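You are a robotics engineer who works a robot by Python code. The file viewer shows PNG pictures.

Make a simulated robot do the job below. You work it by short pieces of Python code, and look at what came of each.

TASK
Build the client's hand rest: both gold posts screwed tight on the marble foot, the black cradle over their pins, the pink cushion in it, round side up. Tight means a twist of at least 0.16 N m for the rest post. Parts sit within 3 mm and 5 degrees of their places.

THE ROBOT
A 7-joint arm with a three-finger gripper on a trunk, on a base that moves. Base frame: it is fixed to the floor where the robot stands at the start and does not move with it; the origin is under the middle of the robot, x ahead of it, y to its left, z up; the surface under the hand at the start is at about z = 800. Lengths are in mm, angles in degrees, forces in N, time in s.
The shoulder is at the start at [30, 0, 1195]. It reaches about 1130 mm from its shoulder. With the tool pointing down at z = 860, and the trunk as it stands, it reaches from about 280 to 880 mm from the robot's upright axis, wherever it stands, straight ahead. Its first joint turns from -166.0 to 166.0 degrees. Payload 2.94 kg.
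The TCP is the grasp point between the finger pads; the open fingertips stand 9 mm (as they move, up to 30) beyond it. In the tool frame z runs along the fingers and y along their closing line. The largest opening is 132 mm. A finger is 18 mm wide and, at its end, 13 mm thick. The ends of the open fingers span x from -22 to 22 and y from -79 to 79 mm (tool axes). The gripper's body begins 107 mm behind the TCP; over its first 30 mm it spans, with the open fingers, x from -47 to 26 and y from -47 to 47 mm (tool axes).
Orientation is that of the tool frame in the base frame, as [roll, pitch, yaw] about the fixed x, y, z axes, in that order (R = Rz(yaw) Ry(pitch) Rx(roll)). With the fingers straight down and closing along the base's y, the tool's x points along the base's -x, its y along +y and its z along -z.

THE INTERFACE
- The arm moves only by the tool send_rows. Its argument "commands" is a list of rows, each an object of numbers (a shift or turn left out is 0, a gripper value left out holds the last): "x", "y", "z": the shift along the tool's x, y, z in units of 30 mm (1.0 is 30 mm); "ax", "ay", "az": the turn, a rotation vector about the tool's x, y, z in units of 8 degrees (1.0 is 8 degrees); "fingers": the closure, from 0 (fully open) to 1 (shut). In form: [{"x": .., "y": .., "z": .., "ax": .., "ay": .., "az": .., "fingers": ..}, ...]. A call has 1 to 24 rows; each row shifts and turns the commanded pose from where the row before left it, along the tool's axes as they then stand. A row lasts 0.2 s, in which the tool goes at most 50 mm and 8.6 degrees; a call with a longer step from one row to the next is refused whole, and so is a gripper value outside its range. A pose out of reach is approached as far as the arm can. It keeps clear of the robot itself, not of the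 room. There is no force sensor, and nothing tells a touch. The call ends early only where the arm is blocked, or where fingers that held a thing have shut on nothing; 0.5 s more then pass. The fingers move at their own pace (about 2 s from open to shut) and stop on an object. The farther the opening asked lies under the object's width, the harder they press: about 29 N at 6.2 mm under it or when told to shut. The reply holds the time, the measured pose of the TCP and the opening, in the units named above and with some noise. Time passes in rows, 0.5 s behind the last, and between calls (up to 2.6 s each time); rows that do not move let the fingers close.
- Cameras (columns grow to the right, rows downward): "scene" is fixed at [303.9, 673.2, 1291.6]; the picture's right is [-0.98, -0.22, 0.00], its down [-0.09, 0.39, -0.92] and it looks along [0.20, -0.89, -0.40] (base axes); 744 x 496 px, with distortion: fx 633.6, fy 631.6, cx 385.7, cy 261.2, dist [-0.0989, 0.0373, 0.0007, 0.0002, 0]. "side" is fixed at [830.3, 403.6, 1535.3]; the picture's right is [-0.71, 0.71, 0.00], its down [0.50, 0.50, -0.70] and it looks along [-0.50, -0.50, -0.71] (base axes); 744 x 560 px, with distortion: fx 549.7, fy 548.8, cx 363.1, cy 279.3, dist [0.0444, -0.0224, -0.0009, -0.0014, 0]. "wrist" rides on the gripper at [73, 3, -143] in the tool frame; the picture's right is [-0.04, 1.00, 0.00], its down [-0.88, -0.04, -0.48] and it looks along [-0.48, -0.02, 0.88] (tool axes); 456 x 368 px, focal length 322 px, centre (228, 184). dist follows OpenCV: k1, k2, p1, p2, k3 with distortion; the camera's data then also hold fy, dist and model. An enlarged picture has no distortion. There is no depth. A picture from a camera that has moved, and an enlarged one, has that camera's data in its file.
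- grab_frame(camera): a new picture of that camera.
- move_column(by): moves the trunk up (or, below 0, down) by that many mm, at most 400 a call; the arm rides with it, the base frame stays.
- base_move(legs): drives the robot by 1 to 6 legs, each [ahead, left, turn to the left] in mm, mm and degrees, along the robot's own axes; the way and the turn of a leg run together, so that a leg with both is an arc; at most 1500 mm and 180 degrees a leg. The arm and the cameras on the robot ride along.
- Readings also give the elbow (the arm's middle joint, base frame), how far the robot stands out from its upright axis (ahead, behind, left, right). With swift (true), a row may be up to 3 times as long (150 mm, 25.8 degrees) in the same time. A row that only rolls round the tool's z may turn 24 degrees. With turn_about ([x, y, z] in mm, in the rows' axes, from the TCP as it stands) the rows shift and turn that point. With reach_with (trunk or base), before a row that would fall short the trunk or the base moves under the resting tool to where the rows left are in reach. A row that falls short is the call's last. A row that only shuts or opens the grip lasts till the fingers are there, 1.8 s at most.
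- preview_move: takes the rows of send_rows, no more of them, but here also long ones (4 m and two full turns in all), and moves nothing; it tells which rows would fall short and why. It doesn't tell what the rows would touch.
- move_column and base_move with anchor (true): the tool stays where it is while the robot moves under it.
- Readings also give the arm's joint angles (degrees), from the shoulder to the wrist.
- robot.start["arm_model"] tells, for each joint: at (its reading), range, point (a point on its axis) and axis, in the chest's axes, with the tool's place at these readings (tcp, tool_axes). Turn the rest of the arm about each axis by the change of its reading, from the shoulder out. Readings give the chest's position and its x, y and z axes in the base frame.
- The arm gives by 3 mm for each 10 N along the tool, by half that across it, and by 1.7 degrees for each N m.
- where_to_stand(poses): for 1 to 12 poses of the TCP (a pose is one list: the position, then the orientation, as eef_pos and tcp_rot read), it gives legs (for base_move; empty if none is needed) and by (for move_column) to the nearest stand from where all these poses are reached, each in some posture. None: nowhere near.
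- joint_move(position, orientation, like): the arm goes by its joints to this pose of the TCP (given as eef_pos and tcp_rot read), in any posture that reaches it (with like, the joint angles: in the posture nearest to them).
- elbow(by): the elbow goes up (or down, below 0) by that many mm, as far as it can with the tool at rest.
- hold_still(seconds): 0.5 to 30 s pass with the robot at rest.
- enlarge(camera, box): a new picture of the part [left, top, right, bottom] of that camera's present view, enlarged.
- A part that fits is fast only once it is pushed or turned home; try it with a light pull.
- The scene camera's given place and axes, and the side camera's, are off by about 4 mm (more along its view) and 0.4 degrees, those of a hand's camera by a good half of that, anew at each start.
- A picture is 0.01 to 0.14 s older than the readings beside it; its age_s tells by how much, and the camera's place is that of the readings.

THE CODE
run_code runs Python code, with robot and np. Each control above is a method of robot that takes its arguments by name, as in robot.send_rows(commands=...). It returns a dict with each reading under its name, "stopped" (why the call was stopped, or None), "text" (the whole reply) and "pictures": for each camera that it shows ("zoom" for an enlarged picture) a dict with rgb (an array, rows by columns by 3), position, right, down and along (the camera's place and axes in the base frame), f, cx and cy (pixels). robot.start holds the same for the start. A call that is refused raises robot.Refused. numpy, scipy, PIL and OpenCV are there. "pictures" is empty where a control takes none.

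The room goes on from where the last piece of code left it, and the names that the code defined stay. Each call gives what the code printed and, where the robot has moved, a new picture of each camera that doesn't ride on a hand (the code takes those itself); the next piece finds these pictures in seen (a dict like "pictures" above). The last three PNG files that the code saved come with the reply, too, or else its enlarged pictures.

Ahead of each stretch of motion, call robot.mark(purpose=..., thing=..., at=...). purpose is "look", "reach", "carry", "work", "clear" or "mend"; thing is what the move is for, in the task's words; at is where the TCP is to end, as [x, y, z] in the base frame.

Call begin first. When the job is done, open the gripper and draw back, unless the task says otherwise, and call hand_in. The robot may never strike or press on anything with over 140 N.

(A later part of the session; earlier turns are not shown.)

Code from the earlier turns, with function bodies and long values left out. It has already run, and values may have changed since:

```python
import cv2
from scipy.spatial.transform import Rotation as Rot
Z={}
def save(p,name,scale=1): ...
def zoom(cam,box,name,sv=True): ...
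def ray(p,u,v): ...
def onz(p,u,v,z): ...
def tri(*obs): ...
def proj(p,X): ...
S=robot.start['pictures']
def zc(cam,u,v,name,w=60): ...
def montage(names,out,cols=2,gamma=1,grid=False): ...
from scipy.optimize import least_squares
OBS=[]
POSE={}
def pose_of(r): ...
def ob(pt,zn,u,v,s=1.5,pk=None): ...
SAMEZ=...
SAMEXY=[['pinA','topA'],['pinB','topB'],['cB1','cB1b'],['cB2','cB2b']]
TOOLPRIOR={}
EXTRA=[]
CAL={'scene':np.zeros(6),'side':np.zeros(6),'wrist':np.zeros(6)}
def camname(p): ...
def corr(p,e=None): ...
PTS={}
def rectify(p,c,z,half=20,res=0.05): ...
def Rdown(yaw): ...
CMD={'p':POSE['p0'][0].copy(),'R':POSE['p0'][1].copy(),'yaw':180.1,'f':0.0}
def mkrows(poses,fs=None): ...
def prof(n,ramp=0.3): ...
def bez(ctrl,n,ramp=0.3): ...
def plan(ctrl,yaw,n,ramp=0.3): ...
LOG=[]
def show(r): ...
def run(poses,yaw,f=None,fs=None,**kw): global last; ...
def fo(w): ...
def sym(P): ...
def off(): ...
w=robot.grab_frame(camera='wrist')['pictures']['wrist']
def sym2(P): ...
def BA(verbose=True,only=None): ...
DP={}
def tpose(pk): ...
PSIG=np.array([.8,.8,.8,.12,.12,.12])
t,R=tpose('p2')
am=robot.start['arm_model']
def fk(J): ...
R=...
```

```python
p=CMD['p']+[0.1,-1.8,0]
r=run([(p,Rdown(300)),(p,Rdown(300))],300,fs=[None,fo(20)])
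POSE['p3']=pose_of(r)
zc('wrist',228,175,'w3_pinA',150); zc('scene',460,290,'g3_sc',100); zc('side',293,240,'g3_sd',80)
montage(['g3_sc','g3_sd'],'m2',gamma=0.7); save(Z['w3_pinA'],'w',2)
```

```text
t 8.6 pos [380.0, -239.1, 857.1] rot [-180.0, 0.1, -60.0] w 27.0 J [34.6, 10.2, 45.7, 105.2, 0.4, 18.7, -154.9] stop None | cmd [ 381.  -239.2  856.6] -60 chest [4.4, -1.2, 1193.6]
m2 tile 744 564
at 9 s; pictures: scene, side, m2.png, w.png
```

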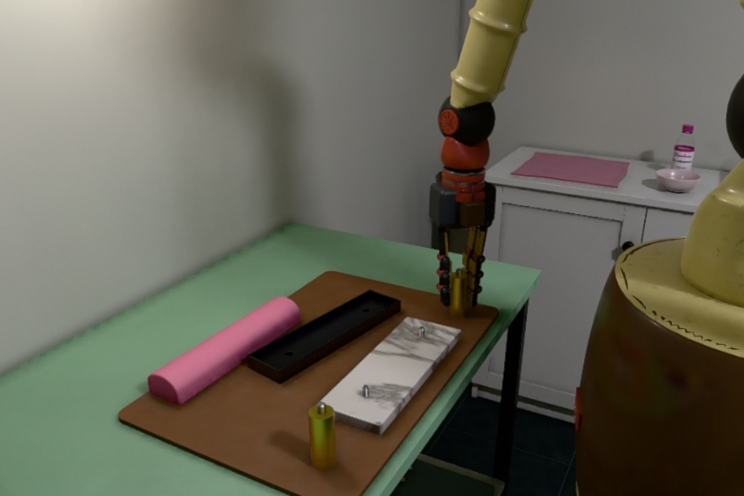

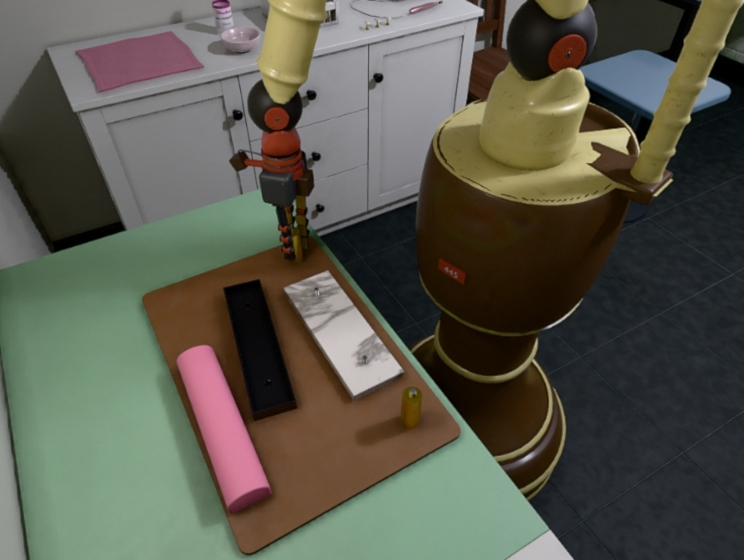

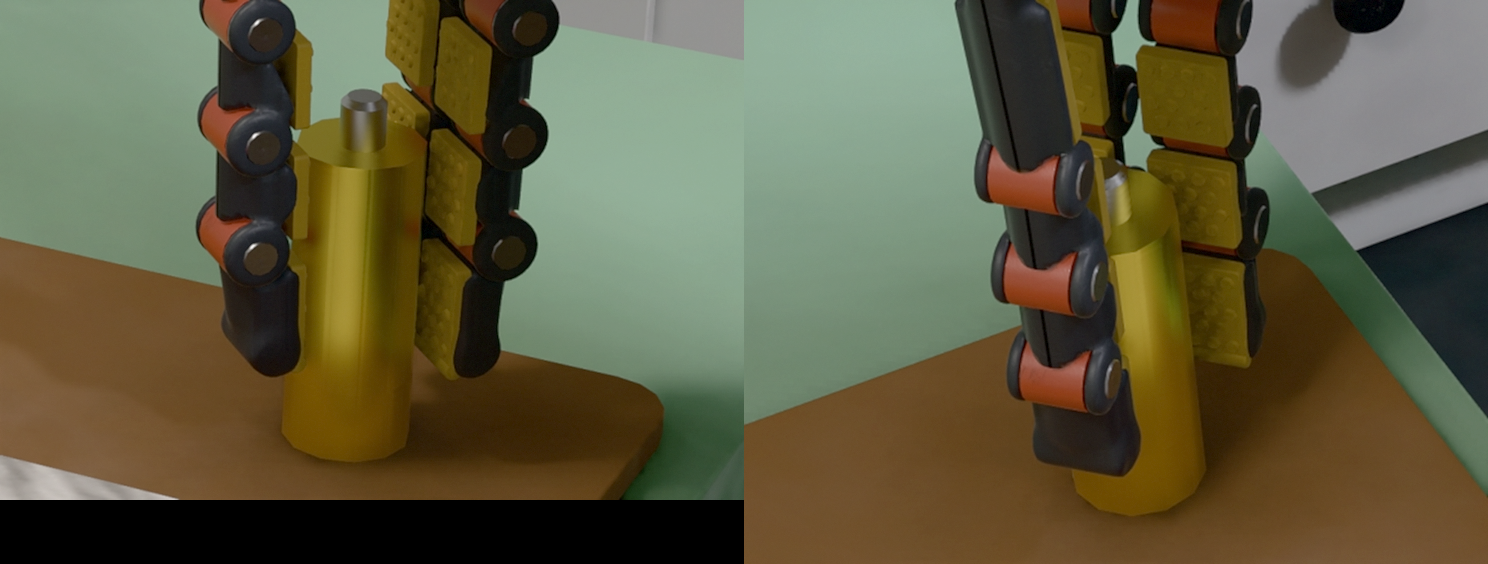

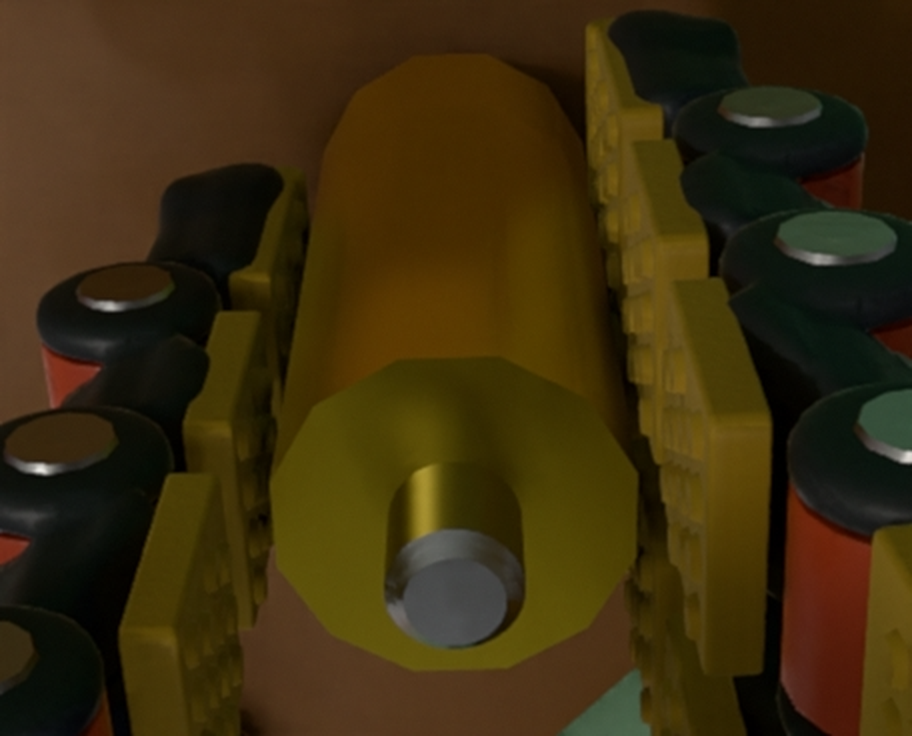

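```python
o=np.array([-0.8,0.0,0.8])
tgt=np.array([420.1,-130.3,894.5])
robot.mark(purpose='carry',thing='gold post (right)',at=[420.1,-130.3,880])
ps=plan([CMD['p']+[0,0,65],tgt-o+[-8,-20,35],tgt-o],326.5,11,0.35)
print(np.array([p for p,_ in ps]))
pv=robot.preview_move(commands=mkrows(ps)); print(pv['text'])
if 'every row' in pv['text']:
    r=run(ps,326.5); print(r['text'])
    POSE['p4']=pose_of(r)
    zc('wrist',228,175,'w4_pinA',150); zc('scene',422,305,'g4_sc',110); zc('side',315,270,'g4_sd',80)
    montage(['g4_sc','g4_sd'],'m2',gamma=0.7); save(Z['w4_pinA'],'w',2)
```

```text
[[ 381.04 -239.1   860.4 ]
 [ 381.58 -237.59  871.04]
 [ 383.68 -231.76  885.7 ]
 [ 387.88 -220.08  899.38]
 [ 393.4  -204.8   908.63]
 [ 399.56 -187.81  913.5 ]
 [ 405.97 -170.24  914.33]
 [ 412.25 -153.15  910.99]
 [ 417.27 -139.7   904.09]
 [ 420.1  -132.33  896.81]
 [ 420.9  -130.3   893.7 ]]
every row is in reach
t 11.7 pos [420.3, -128.8, 894.5] rot [179.9, 0.1, -33.6] w 27.0 J [18.4, 5.0, 44.0, 109.2, -0.4, 21.8, -164.4] stop None | cmd [ 420.9 -130.3  893.7] -33.5 chest [4.5, 0.3, 1192.5]
t: 11.7
eef_pos: [420.3, -128.8, 894.5]
tcp_rot: [179.9, 0.1, -33.6]
gripper_width: 27.0
joint angles: [18.4, 5.0, 44.0, 109.2, -0.4, 21.8, -164.4]
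elbow: [236.0, -69.1, 1533.5]
joints allow a turn about the tool's z of: [330.0, 0.0]
trunk travel left (down, up): [-259.0, 281.0]
robot x, y, heading: [-2.4, 0.9, 0.1]
stands out: [504.0, 270.0, 270.0, 270.0]
chest position: [4.5, 0.3, 1192.5]
chest axes: [[1.0, 0.0, -0.0036], [0.0, 1.0, 0.0001], [0.0036, -0.0001, 1.0]]
m2 tile 744 564
at 12 s; pictures: scene, side, m2.png, w.png
```

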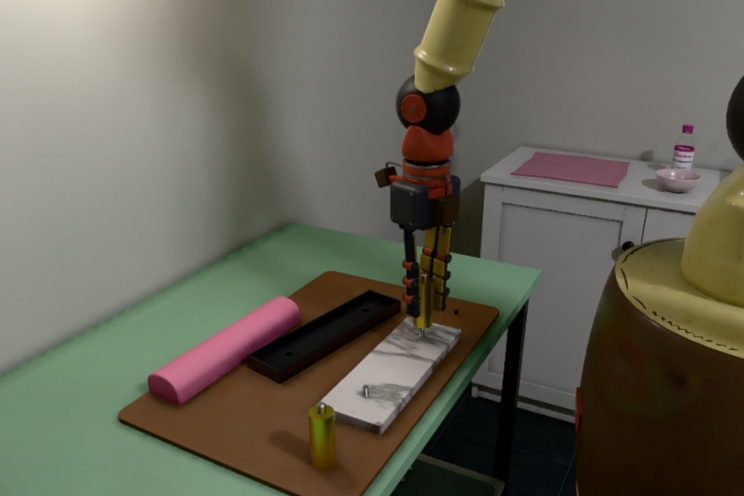

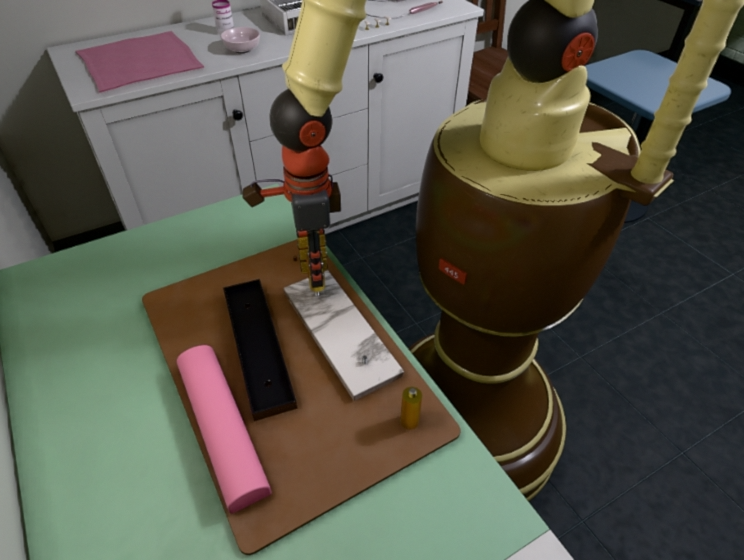

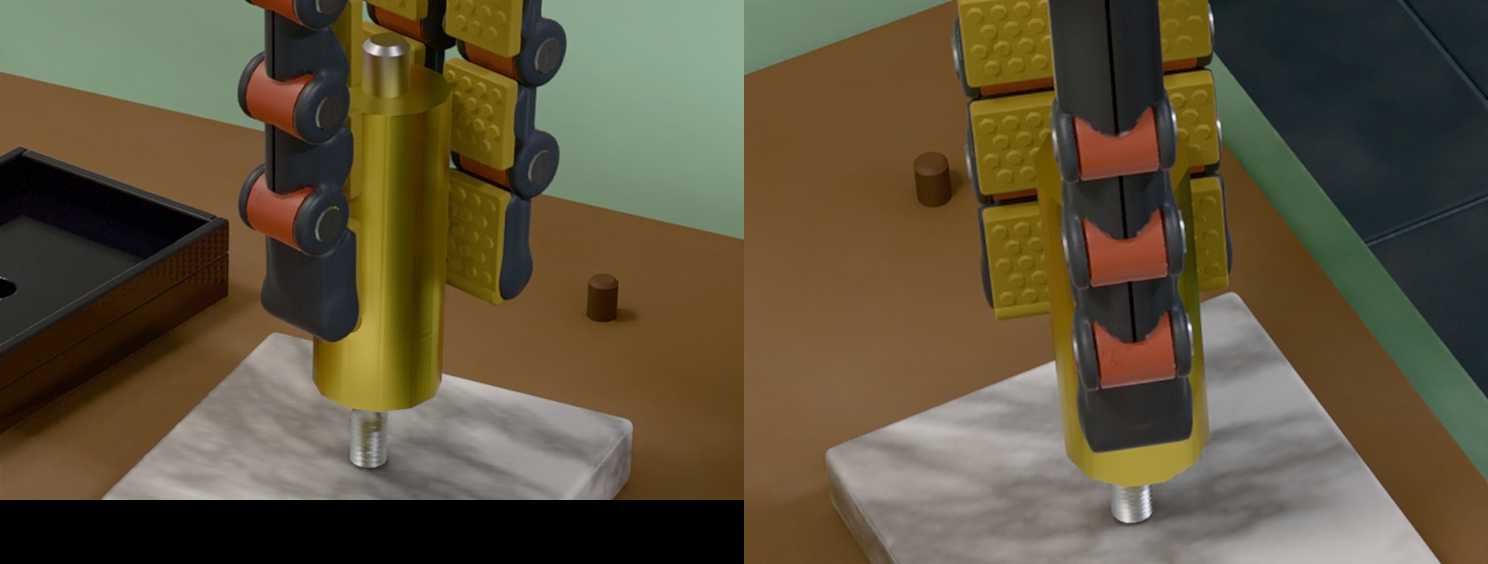

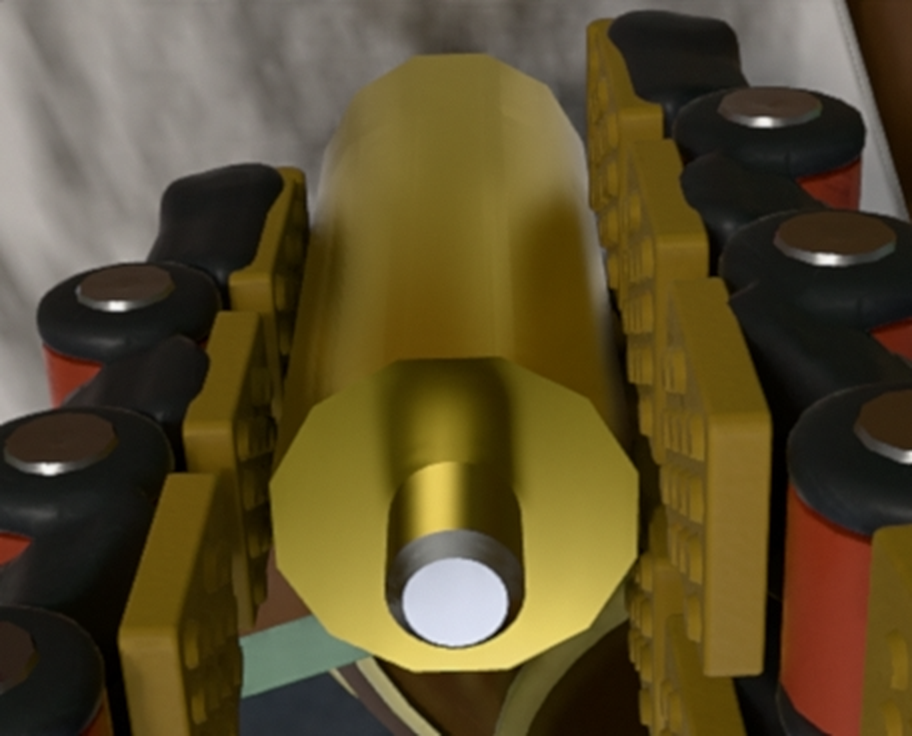

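```python
def zat(cam,X,name,w):
    base=S[cam] if cam!='wrist' else robot.grab_frame(camera='wrist')['pictures']['wrist']
    u,v=proj(corr(base),X); return zc(cam,u,v,name,w)
def post_lines(b,yaw,tilt=(0,0)):
    a=np.radians(yaw+15+30*np.arange(13)); ring=np.stack([14*np.cos(a),14*np.sin(a),0*a],1)
    ax=np.array([tilt[0],tilt[1],1.]); t=np.linspace(0,2*np.pi,25); c=np.stack([np.cos(t),np.sin(t),0*t],1)
    return [b+ring,b+ring+70*ax,b+81*ax+3.7*c]
def circ(c,r): t=np.linspace(0,2*np.pi,37); return np.array(c)+r*np.stack([np.cos(t),np.sin(t),0*t],1)
def overlay(name,lines,gamma=0.7,col=(0,255,255)):
    p=Z[name]; q=corr(p); im=np.ascontiguousarray((255*(np.asarray(p['rgb'])/255.)**gamma).astype(np.uint8))
    for L in lines:
        uv=np.array([proj(q,X) for X in L])-.5
        cv2.polylines(im,[np.round(uv*16).astype(np.int32)],False,col,1,cv2.LINE_AA,4)
    Z[name+'_o']={'rgb':im}; return name+'_o'
sA=PTS['studA']
zat('scene',sA+[0,0,5],'h4_sc',48); zat('side',sA+[0,0,5],'h4_sd',40)
L=post_lines(sA+[0,0,6.5],326.5)+[circ(sA-[0,0,15],4)]
montage([overlay('h4_sc',L),overlay('h4_sd',L),overlay('g4_sc',L),overlay('g4_sd',L)],'m2')
```

```text
m2 tile 744 564
at 12 s; pictures: m2.png
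```

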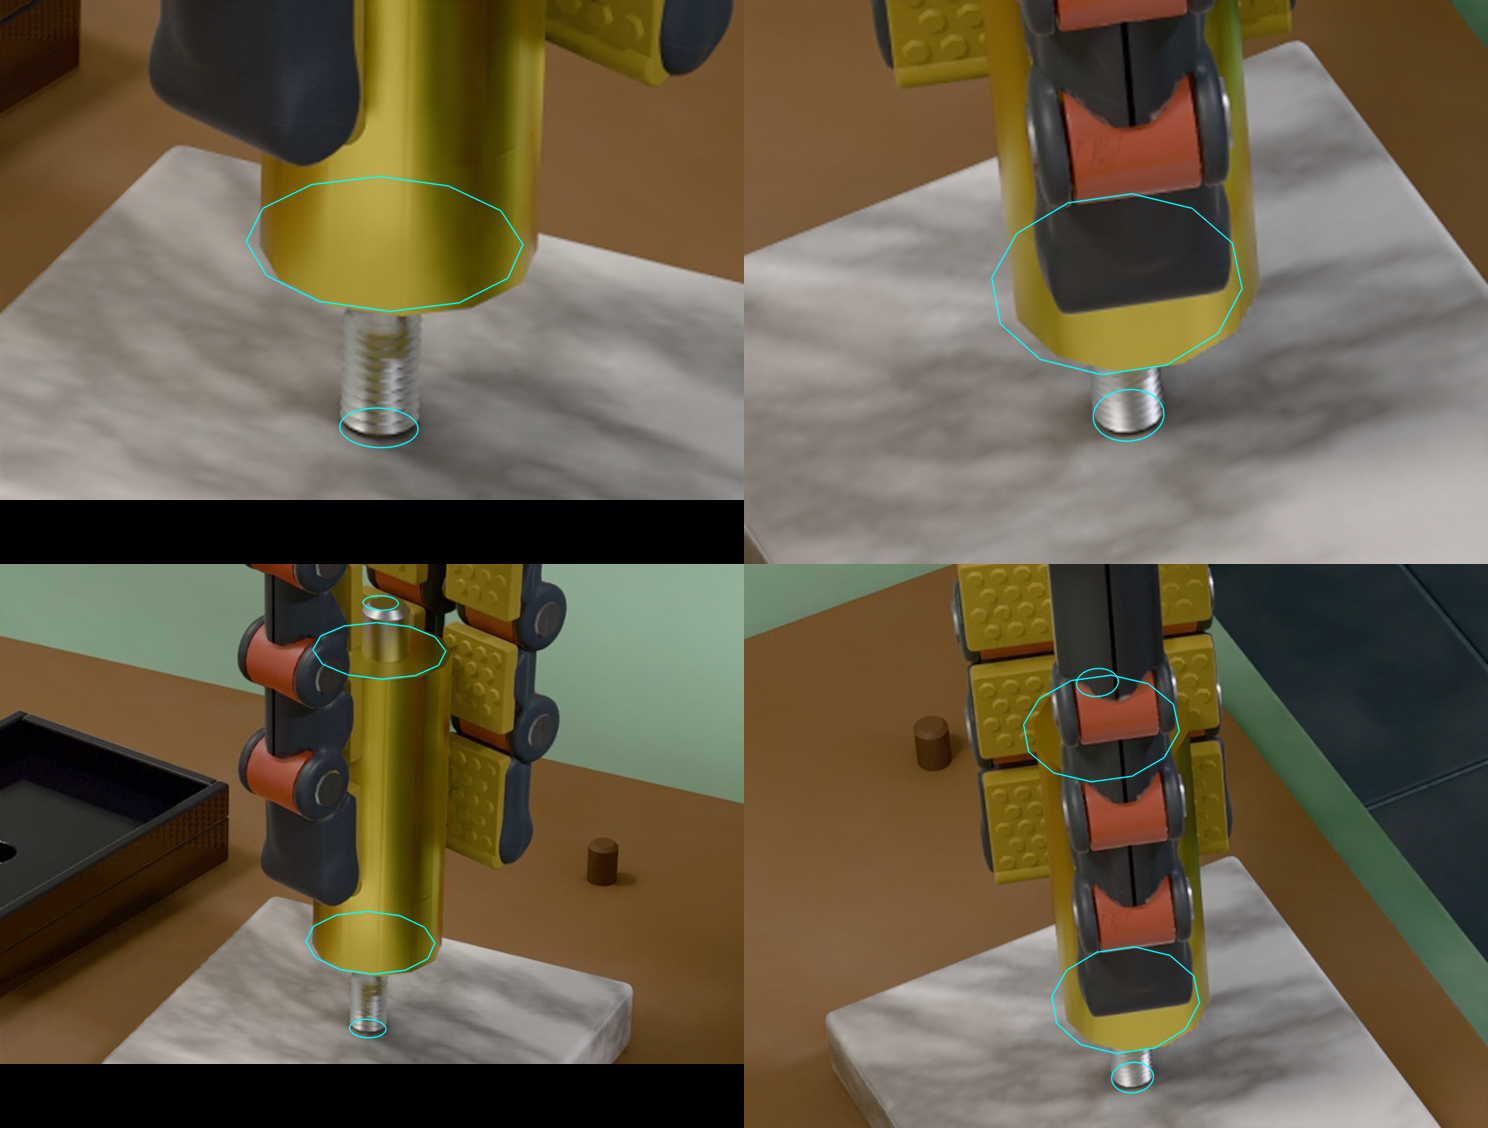

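```python
def shift(X,*obs):
    return tri(*[(corr(Z[n]),*(proj(corr(Z[n]),X)+d)) for n,d in obs])
b0=sA+[0,0,6.5]
b,e=shift(b0,('h4_sc',[14.5,4]),('h4_sd',[19,-1])); print(b-b0,e)
L=post_lines(b,326.5)+[circ(sA-[0,0,15],4)]
montage([overlay('h4_sc',L),overlay('h4_sd',L),overlay('g4_sc',L),overlay('g4_sd',L)],'m2')
t,R=POSE['p4']; print(R.T@(b-t))
L=post_lines(t+R@[0,0,51],326.5); overlay('w4_pinA',L); save(Z['w4_pinA_o'],'w',2)
```

```text
[-1.57  1.52  0.43] [0.25, 0.25]
m2 tile 744 564
[-1.35  0.89 50.79]
at 12 s; pictures: m2.png, w.png
```

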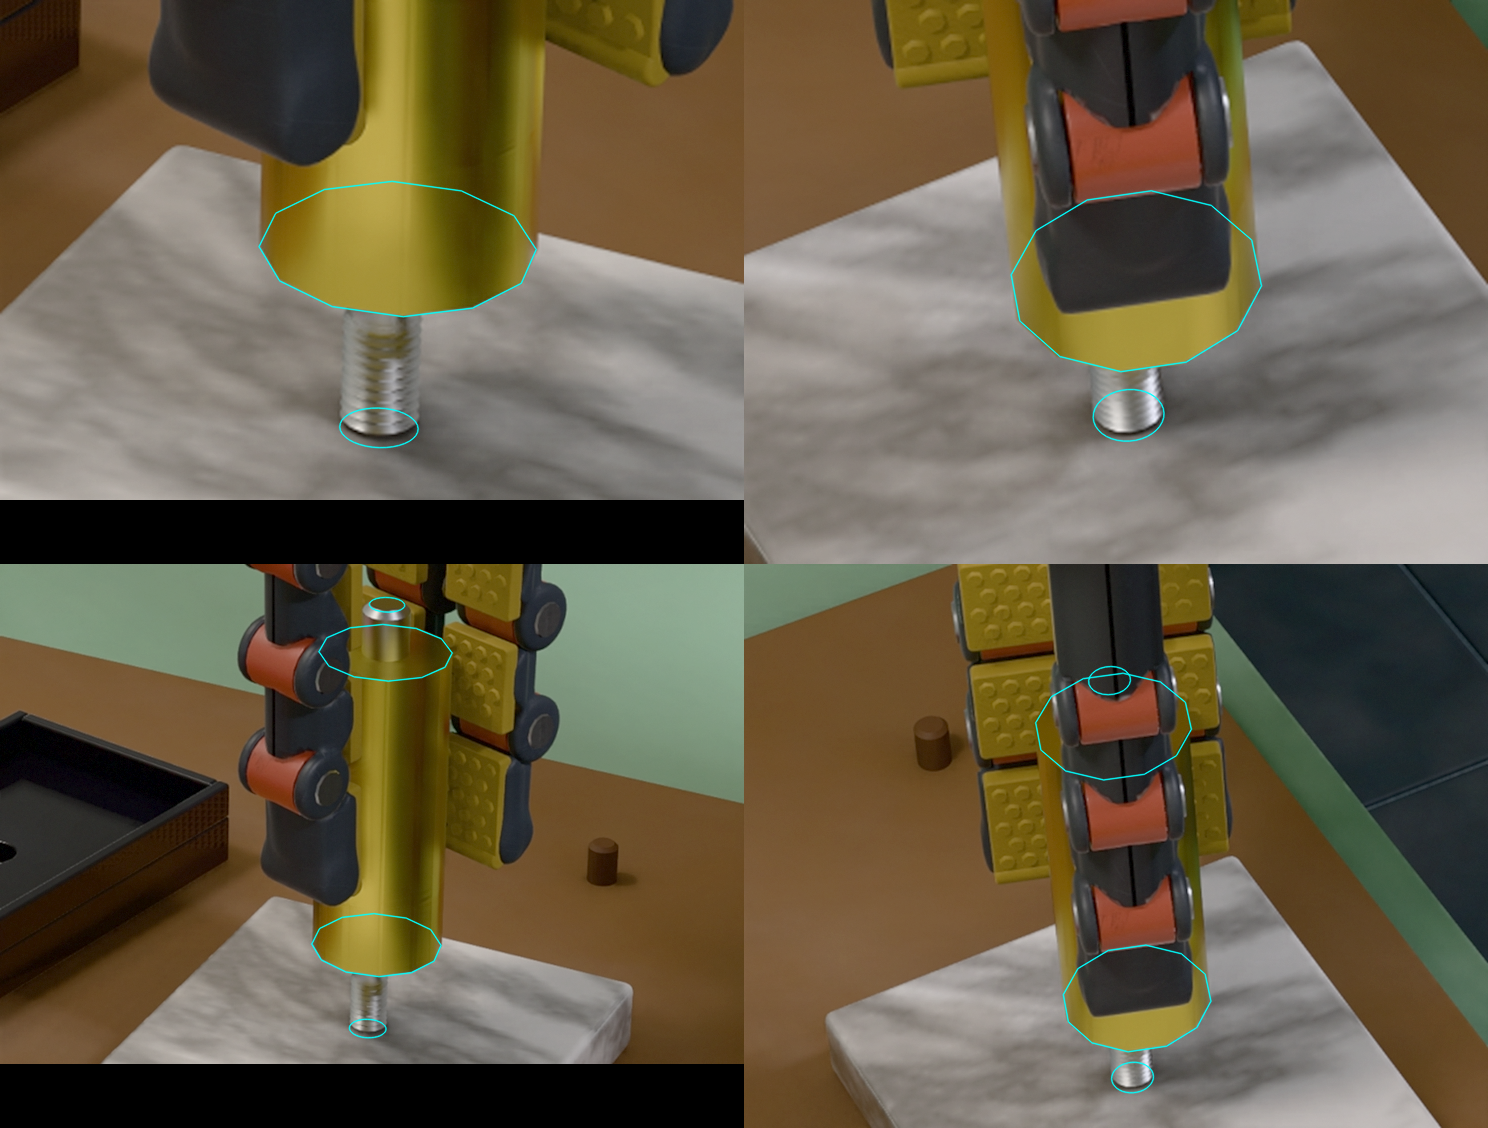

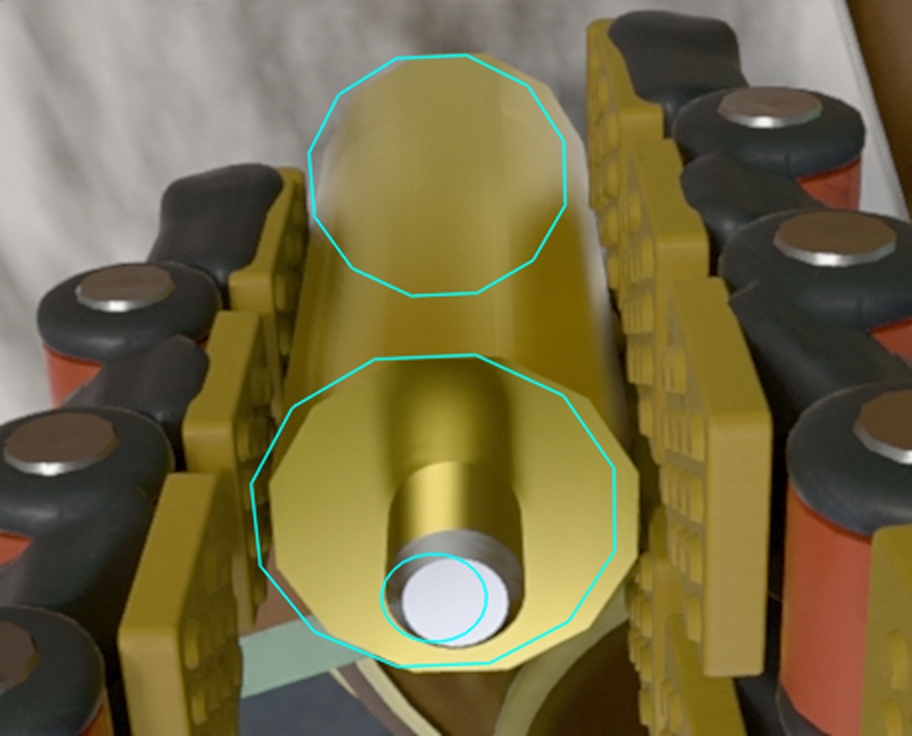

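```python
def intool(name,pk,u,v,axis,val):
    t,R=POSE[pk]; o,d=ray(corr(Z[name]),u,v); o=R.T@(o-t); d=R.T@d
    return o+d*(val-o[axis])/d[axis]
for n,(u,v),x in [('sp2',(125,285),10.1),('sp1',(60,439),10.1),('dp2',(770,103),PTS['T_dp2'][0]),('dp1',(835,235),PTS['T_dp1'][0])]:
    print(n,intool('w4_pinA','p4',u/2,v/2,0,x),PTS['T_'+n])
print('pin',intool('w4_pinA','p4',455/2,602/2,2,-30.2),'top',intool('w4_pinA','p4',455/2,517/2,2,-19.2))
print('pin p3',intool('w3_pinA','p3',455/2,602/2,2,-30.2))
print('bot',intool('w4_pinA','p4',450/2,55/2,2,50.8))
for pk,n in [('p0','w0_pinA'),('p1','w1'),('p2','w2'),('p3','w3_pinA'),('p4','w4_pinA')]:
    t,R=POSE[pk]; print(R.T@(Z[n]['position']-t),R.T@Z[n]['along']*100)
```

```text
sp2 [ 10.1  -25.34   3.59] [ 10.09 -42.74   0.26]
sp1 [ 10.1  -26.08 -23.07] [ 10.05 -43.47 -25.67]
dp2 [22.89 28.11  5.32] [22.89 42.85  0.29]
dp1 [ 22.85  28.6  -22.03] [ 22.85  43.48 -25.69]
pin [ -0.36   1.62 -30.2 ] top [  0.     1.66 -19.2 ]
pin p3 [  0.45  -0.17 -30.2 ]
bot [13.67  1.92 50.8 ]
[  73.35    2.68 -144.07] [-47.62  -2.22  87.9 ]
[  71.43    3.58 -144.19] [-47.79  -1.99  87.83]
[  73.      4.37 -143.58] [-47.52  -2.05  87.97]
[  73.69    3.32 -145.33] [-47.48  -2.1   87.98]
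[  72.96    4.56 -145.42] [-47.5   -1.7   87.99]
at 12 s; pictures: none, as the robot has not moved
```

```python
WN={'p0':'w0_pinA','p1':'w1','p2':'w2','p3':'w3_pinA','p4':'w4_pinA'}
RAW=dict(POSE)
def Rc(p): return Rot.from_matrix(np.array([p['right'],p['down'],p['along']]).T)
Rm=Rot.concatenate([Rot.from_matrix(RAW[k][1]).inv()*Rc(Z[n]) for k,n in WN.items()]).mean().as_matrix(); print(Rm.T)
MO=np.array([73,3.3,-143.4])
def campose(p):
    R=Rc(p).as_matrix()@Rm.T; return p['position']-R@MO,R
for k,n in WN.items():
    POSE[k]=campose(Z[n]); print(k,POSE[k][0],RAW[k][0],Rot.from_matrix(POSE[k][1]).as_euler('xyz',degrees=True))
def now():
    t,R=campose(robot.grab_frame(camera='wrist')['pictures']['wrist']); return t,R
print(now()[0])
PSIG=np.array([.3,.3,.3,.05,.05,.05])
BA(only=['pinA','topA','studA','studB','pinB','cB1b','mA1','T_sm2'])
print('pin',intool('w4_pinA','p4',455/2,602/2,2,-30.2),'top',intool('w4_pinA','p4',455/2,517/2,2,-19.2))
for k in('p2','p3'):
    t,R=tpose(k); print(t,R.T@(PTS['topA']-t))
```

```text
[[-0.04  1.   -0.  ]
 [-0.88 -0.04 -0.48]
 [-0.48 -0.02  0.88]]
p0 [ 333.02 -371.75 1145.01] [ 333.3 -370.8 1144.3] [ 180.     -0.07 -179.97]
p1 [ 380.68 -237.91  937.36] [ 381.9 -239.4  936.4] [179.9    0.13 -60.27]
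p2 [ 380.08 -237.99  857.83] [ 380.9 -237.4  857.7] [-179.88   -0.14  -59.82]
p3 [ 380.53 -239.79  858.95] [ 380.  -239.1  857.1] [-179.97    0.04  -60.05]
p4 [ 419.42 -130.31  896.44] [ 420.3 -128.8  894.5] [179.76   0.04 -33.49]
[ 419.42 -130.31  896.44]
cost 42.91067279570115 n 165
scene [ 2.86 -0.87 -8.42  0.25  0.26 -0.12] [1.65 1.8  2.55 0.07 0.09 0.08]
side [-0.78  0.28  3.54  0.   -0.26  0.05] [1.96 1.93 2.66 0.1  0.12 0.1 ]
wrist [ 0.17 -1.23 -0.86  0.12  0.02  0.13] [0.22 0.89 1.61 0.06 0.06 0.08]
pinA [ 379.74 -237.78  887.76] [0.23 0.24 1.85]
topA [ 379.77 -237.8   876.44] [0.23 0.24 1.86]
studA [ 419.46 -129.45  836.59] [0.34 0.42 1.89]
studB [464.    34.86 836.58] [0.53 0.79 1.89]
pinB [484.43 148.66 887.74] [0.7  1.09 1.85]
cB1b [646.58 -13.43 806.76] [0.83 0.85 2.  ]
mA1 [ 450.7  -184.57  821.73] [0.56 0.88 1.95]
T_sm2 [-10.73 -42.77   1.14] [0.24 0.22 1.86]
p0 [-0.09  0.12  0.04  0.01  0.01 -0.01]
p1 [ 0.49 -0.6  -0.21 -0.   -0.01  0.01]
p2 [-0.36  0.47  0.17 -0.01 -0.    0.  ]
[('T_sm0', 'g1_sd', [-0.6, -3.0])]
pin [ -0.39   0.3  -30.2 ] top [ -0.14   0.33 -19.2 ]
[ 379.72 -237.52  857.99] [  0.31   0.06 -18.44]
Traceback (most recent call last):
  File "code21", line 18, in <module>
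    t,R=tpose(k); print(t,R.T@(PTS['topA']-t))
        ~~~~~^^^
  File "code14", line 69, in tpose
    t,R=POSE[pk]; d=DP[pk]; return t+d[:3],Rot.from_rotvec(np.radians(d[3:])).as_matrix()@R
                    ~~^^^^
KeyError: 'p3'
at 12 s; pictures: none, as the robot has not moved
```

```python
def avgpose(r,wp):
    t1,R1=pose_of(r); t2,R2=campose(wp)
    return (t1+t2)/2,Rot.from_matrix(np.array([R1,R2])).mean().as_matrix()
def fixw(name,pk):
    t,R=POSE[pk]; p=dict(Z[name]); p['position']=t+R@MO; p['right'],p['down'],p['along']=(R@Rm).T; Z[name]=p
for k,n in WN.items():
    t2,R2=POSE[k]; POSE[k]=((RAW[k][0]+t2)/2,Rot.from_matrix(np.array([RAW[k][1],R2])).mean().as_matrix())
for n in list(Z):
    if n[0]=='w' and n[1].isdigit() and 'position' in Z[n]: fixw(n,'p'+n[1])
PSIG=np.array([.45,.45,.45,.07,.07,.07]); BA(only=['studA','studB','topB'])
sA=PTS['studA'].copy()
p=CMD['p']+[1.6,-1.5,0]
ps=[(p+[0,0,-dz],Rdown(326.5)) for dz in (1.5,4,6.5,8.5,10,11)]
r=run(ps,326.5)
def lookpost(s,dz,yaw,tag,pk=None):
    zat('scene',s+[0,0,-3],tag+'_sc',48); zat('side',s+[0,0,-3],tag+'_sd',40); zat('scene',s+[0,0,25],tag+'_sc2',120); zc('wrist',228,175,tag+'_w',150)
    POSE[tag]=avgpose(last,Z[tag+'_w']); fixw(tag+'_w',tag); print('avg pose',POSE[tag][0],Rot.from_matrix(POSE[tag][1]).as_euler('xyz',degrees=True),'minus cmd',POSE[tag][0]-CMD['p'])
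    L=post_lines(s+[0,0,dz],yaw)+[circ(s-[0,0,15],4)]
    M=[np.array([PTS[k] for k in('mA1','mA2','mB2','mB1','mA1')])]
    t,R=POSE[tag]
    montage([overlay(tag+'_sc',L+M),overlay(tag+'_sd',L+M),overlay(tag+'_sc2',L+M),overlay(tag+'_w',post_lines(t+R@[0,0,51],np.degrees(np.arctan2(R[1,0],R[0,0]))))],'m2')
lookpost(sA,-4,326.5,'a5')
```

```text
cost 28.18664407537512 n 165
scene [ 2.75 -1.11 -6.48  0.25  0.25 -0.1 ] [1.7  1.81 2.73 0.07 0.1  0.08]
side [-1.69  0.04  4.81 -0.   -0.24  0.04] [1.98 1.95 2.8  0.1  0.12 0.11]
wrist [ 0.38 -1.18 -0.66  0.04 -0.06  0.1 ] [0.23 0.9  1.62 0.07 0.07 0.09]
studA [ 419.97 -129.75  836.92] [0.4  0.49 1.92]
studB [464.43  34.28 836.92] [0.59 0.87 1.92]
topB [484.8  147.84 876.69] [0.75 1.17 1.89]
p0 [-0.1   0.06  0.02  0.    0.01 -0.03]
p1 [ 0.41 -0.19 -0.1  -0.    0.    0.02]
p2 [-0.25  0.15  0.06  0.    0.    0.  ]
[('T_sm0', 'g1_sd', [-0.9, -3.0])]
t 13.3 pos [421.5, -130.6, 884.7] rot [180.0, -0.1, -33.5] w 27.0 J [18.7, 6.1, 44.7, 108.5, 0.2, 20.5, -165.3] stop None | cmd [ 422.5 -131.8  882.7] -33.5 chest [4.7, 0.3, 1192.5]
avg pose [ 421.76 -130.44  885.59] [-179.93   -0.1   -33.55] minus cmd [-0.74  1.36  2.89]
m2 tile 744 564
at 13 s; pictures: scene, side, m2.png
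```

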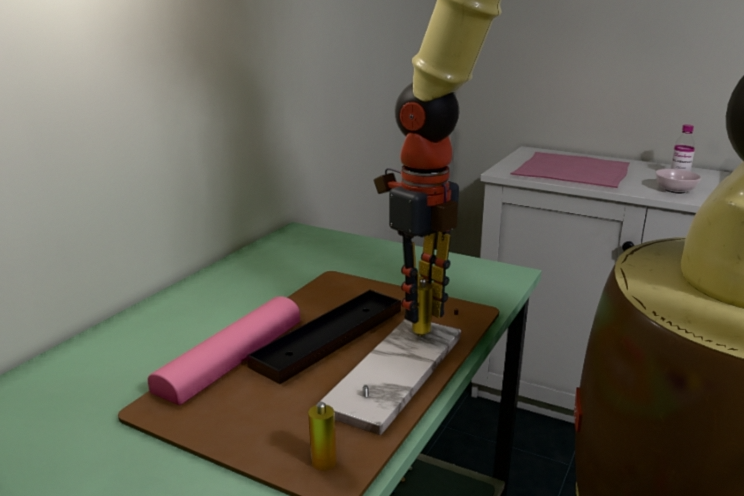

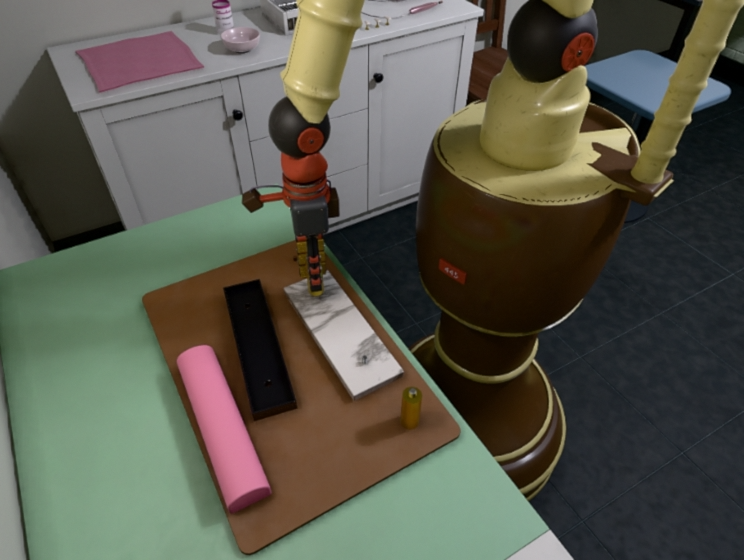

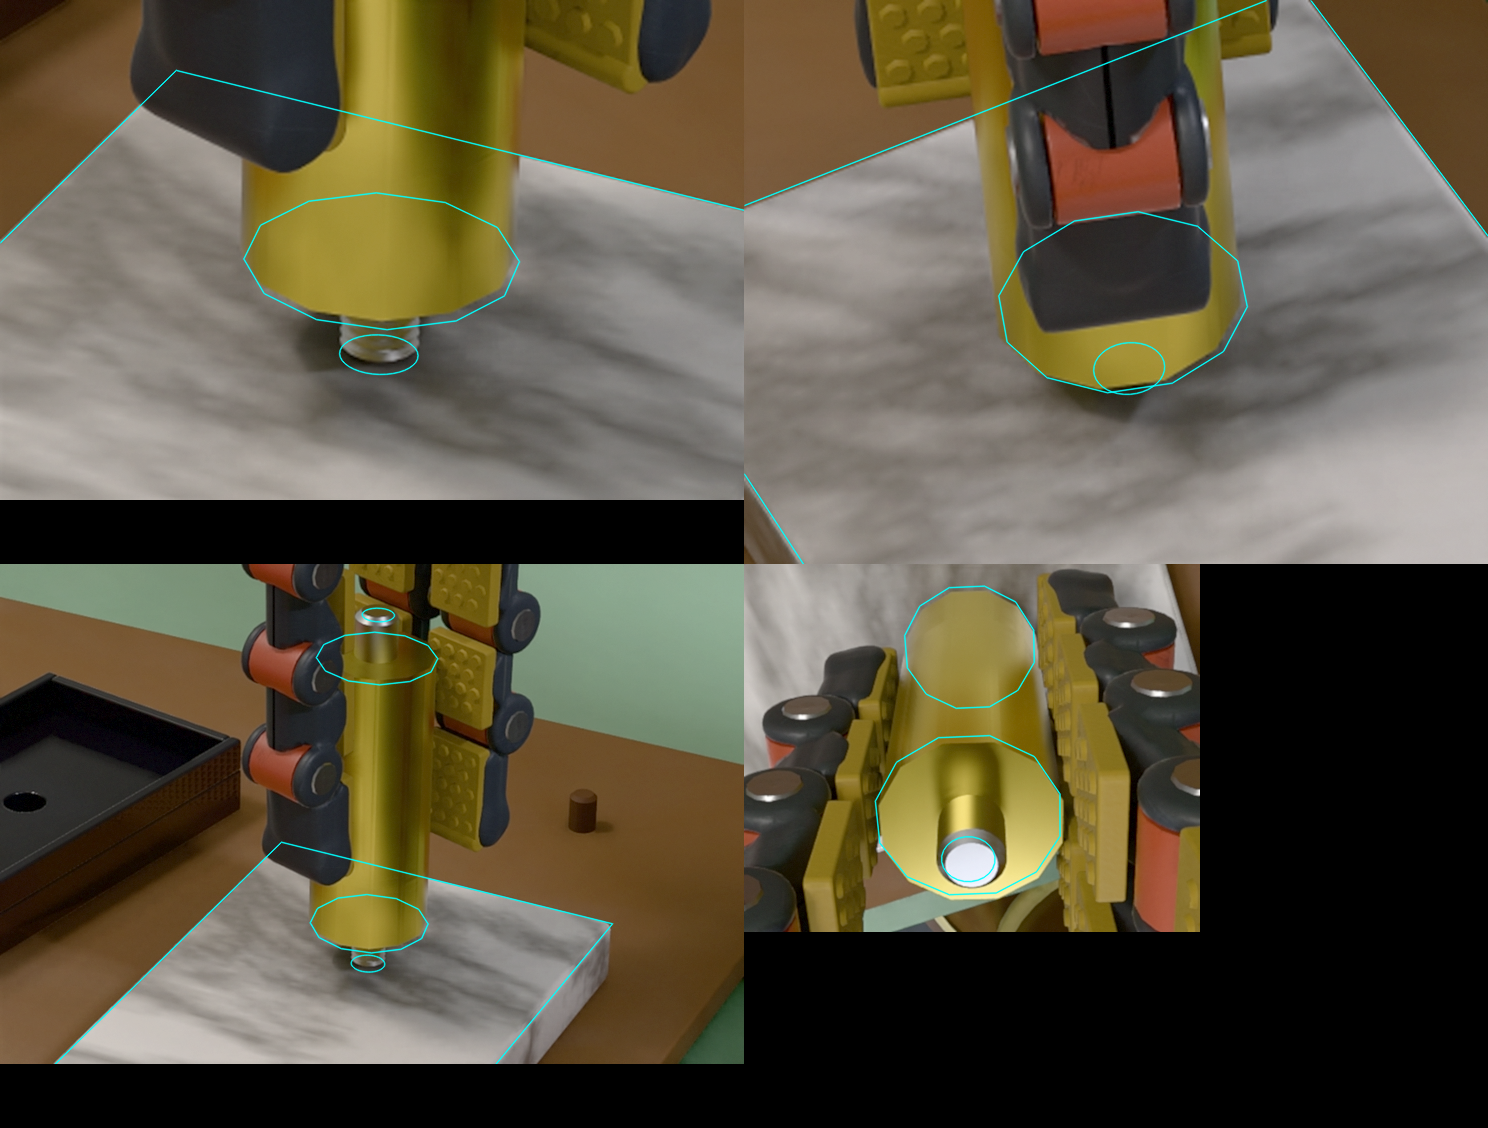

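```python
def roll(dyaw,dz=0,dxy=(0,0),n=None,vmax=23.5):
    if n is None: n=int(np.ceil(abs(dyaw)/vmax))+1
    w=np.ones(n); 
    if n>2: w[0]=w[-1]=.5
    s=np.cumsum(w)/w.sum()
    return [(CMD['p']+np.array([dxy[0],dxy[1],dz])*si,Rdown(CMD['yaw']+dyaw*si)) for si in s],CMD['yaw']+dyaw
robot.mark(purpose='work',thing='gold post (right)',at=[420.5,-130,882])
ps,y=roll(-330,-2.0)
ps=[(p+[0,0,-1.5],R) for p,R in ps]
print(robot.preview_move(commands=mkrows(ps))['text'])
try:
    r=run(ps,y); print(r['text'])
    lookpost(sA,-5,y,'a6')
except robot.Refused as e: print('refused',e)
```

```text
every row is in reach
t 16.9 pos [422.1, -131.8, 881.7] rot [180.0, -0.2, -3.5] w 27.0 J [18.8, 6.3, 45.2, 108.1, 0.2, 20.0, 164.6] stop None | cmd [ 422.5 -131.8  879.2] -3.5 chest [4.6, 0.6, 1192.5]
t: 16.9
eef_pos: [422.1, -131.8, 881.7]
tcp_rot: [180.0, -0.2, -3.5]
gripper_width: 27.0
joint angles: [18.8, 6.3, 45.2, 108.1, 0.2, 20.0, 164.6]
elbow: [242.0, -72.2, 1523.1]
joints allow a turn about the tool's z of: [0.0, -330.0]
trunk travel left (down, up): [-259.0, 281.0]
robot x, y, heading: [-2.4, 0.9, 0.1]
stands out: [517.0, 270.0, 270.0, 270.0]
chest position: [4.6, 0.6, 1192.5]
chest axes: [[1.0, -0.0001, -0.0037], [0.0001, 1.0, -0.0001], [0.0037, 0.0001, 1.0]]
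avg pose [ 421.59 -131.79  881.99] [-180.     -0.23   -3.54] minus cmd [-0.91  0.01  2.79]
m2 tile 744 564
at 17 s; pictures: scene, side, m2.png
```

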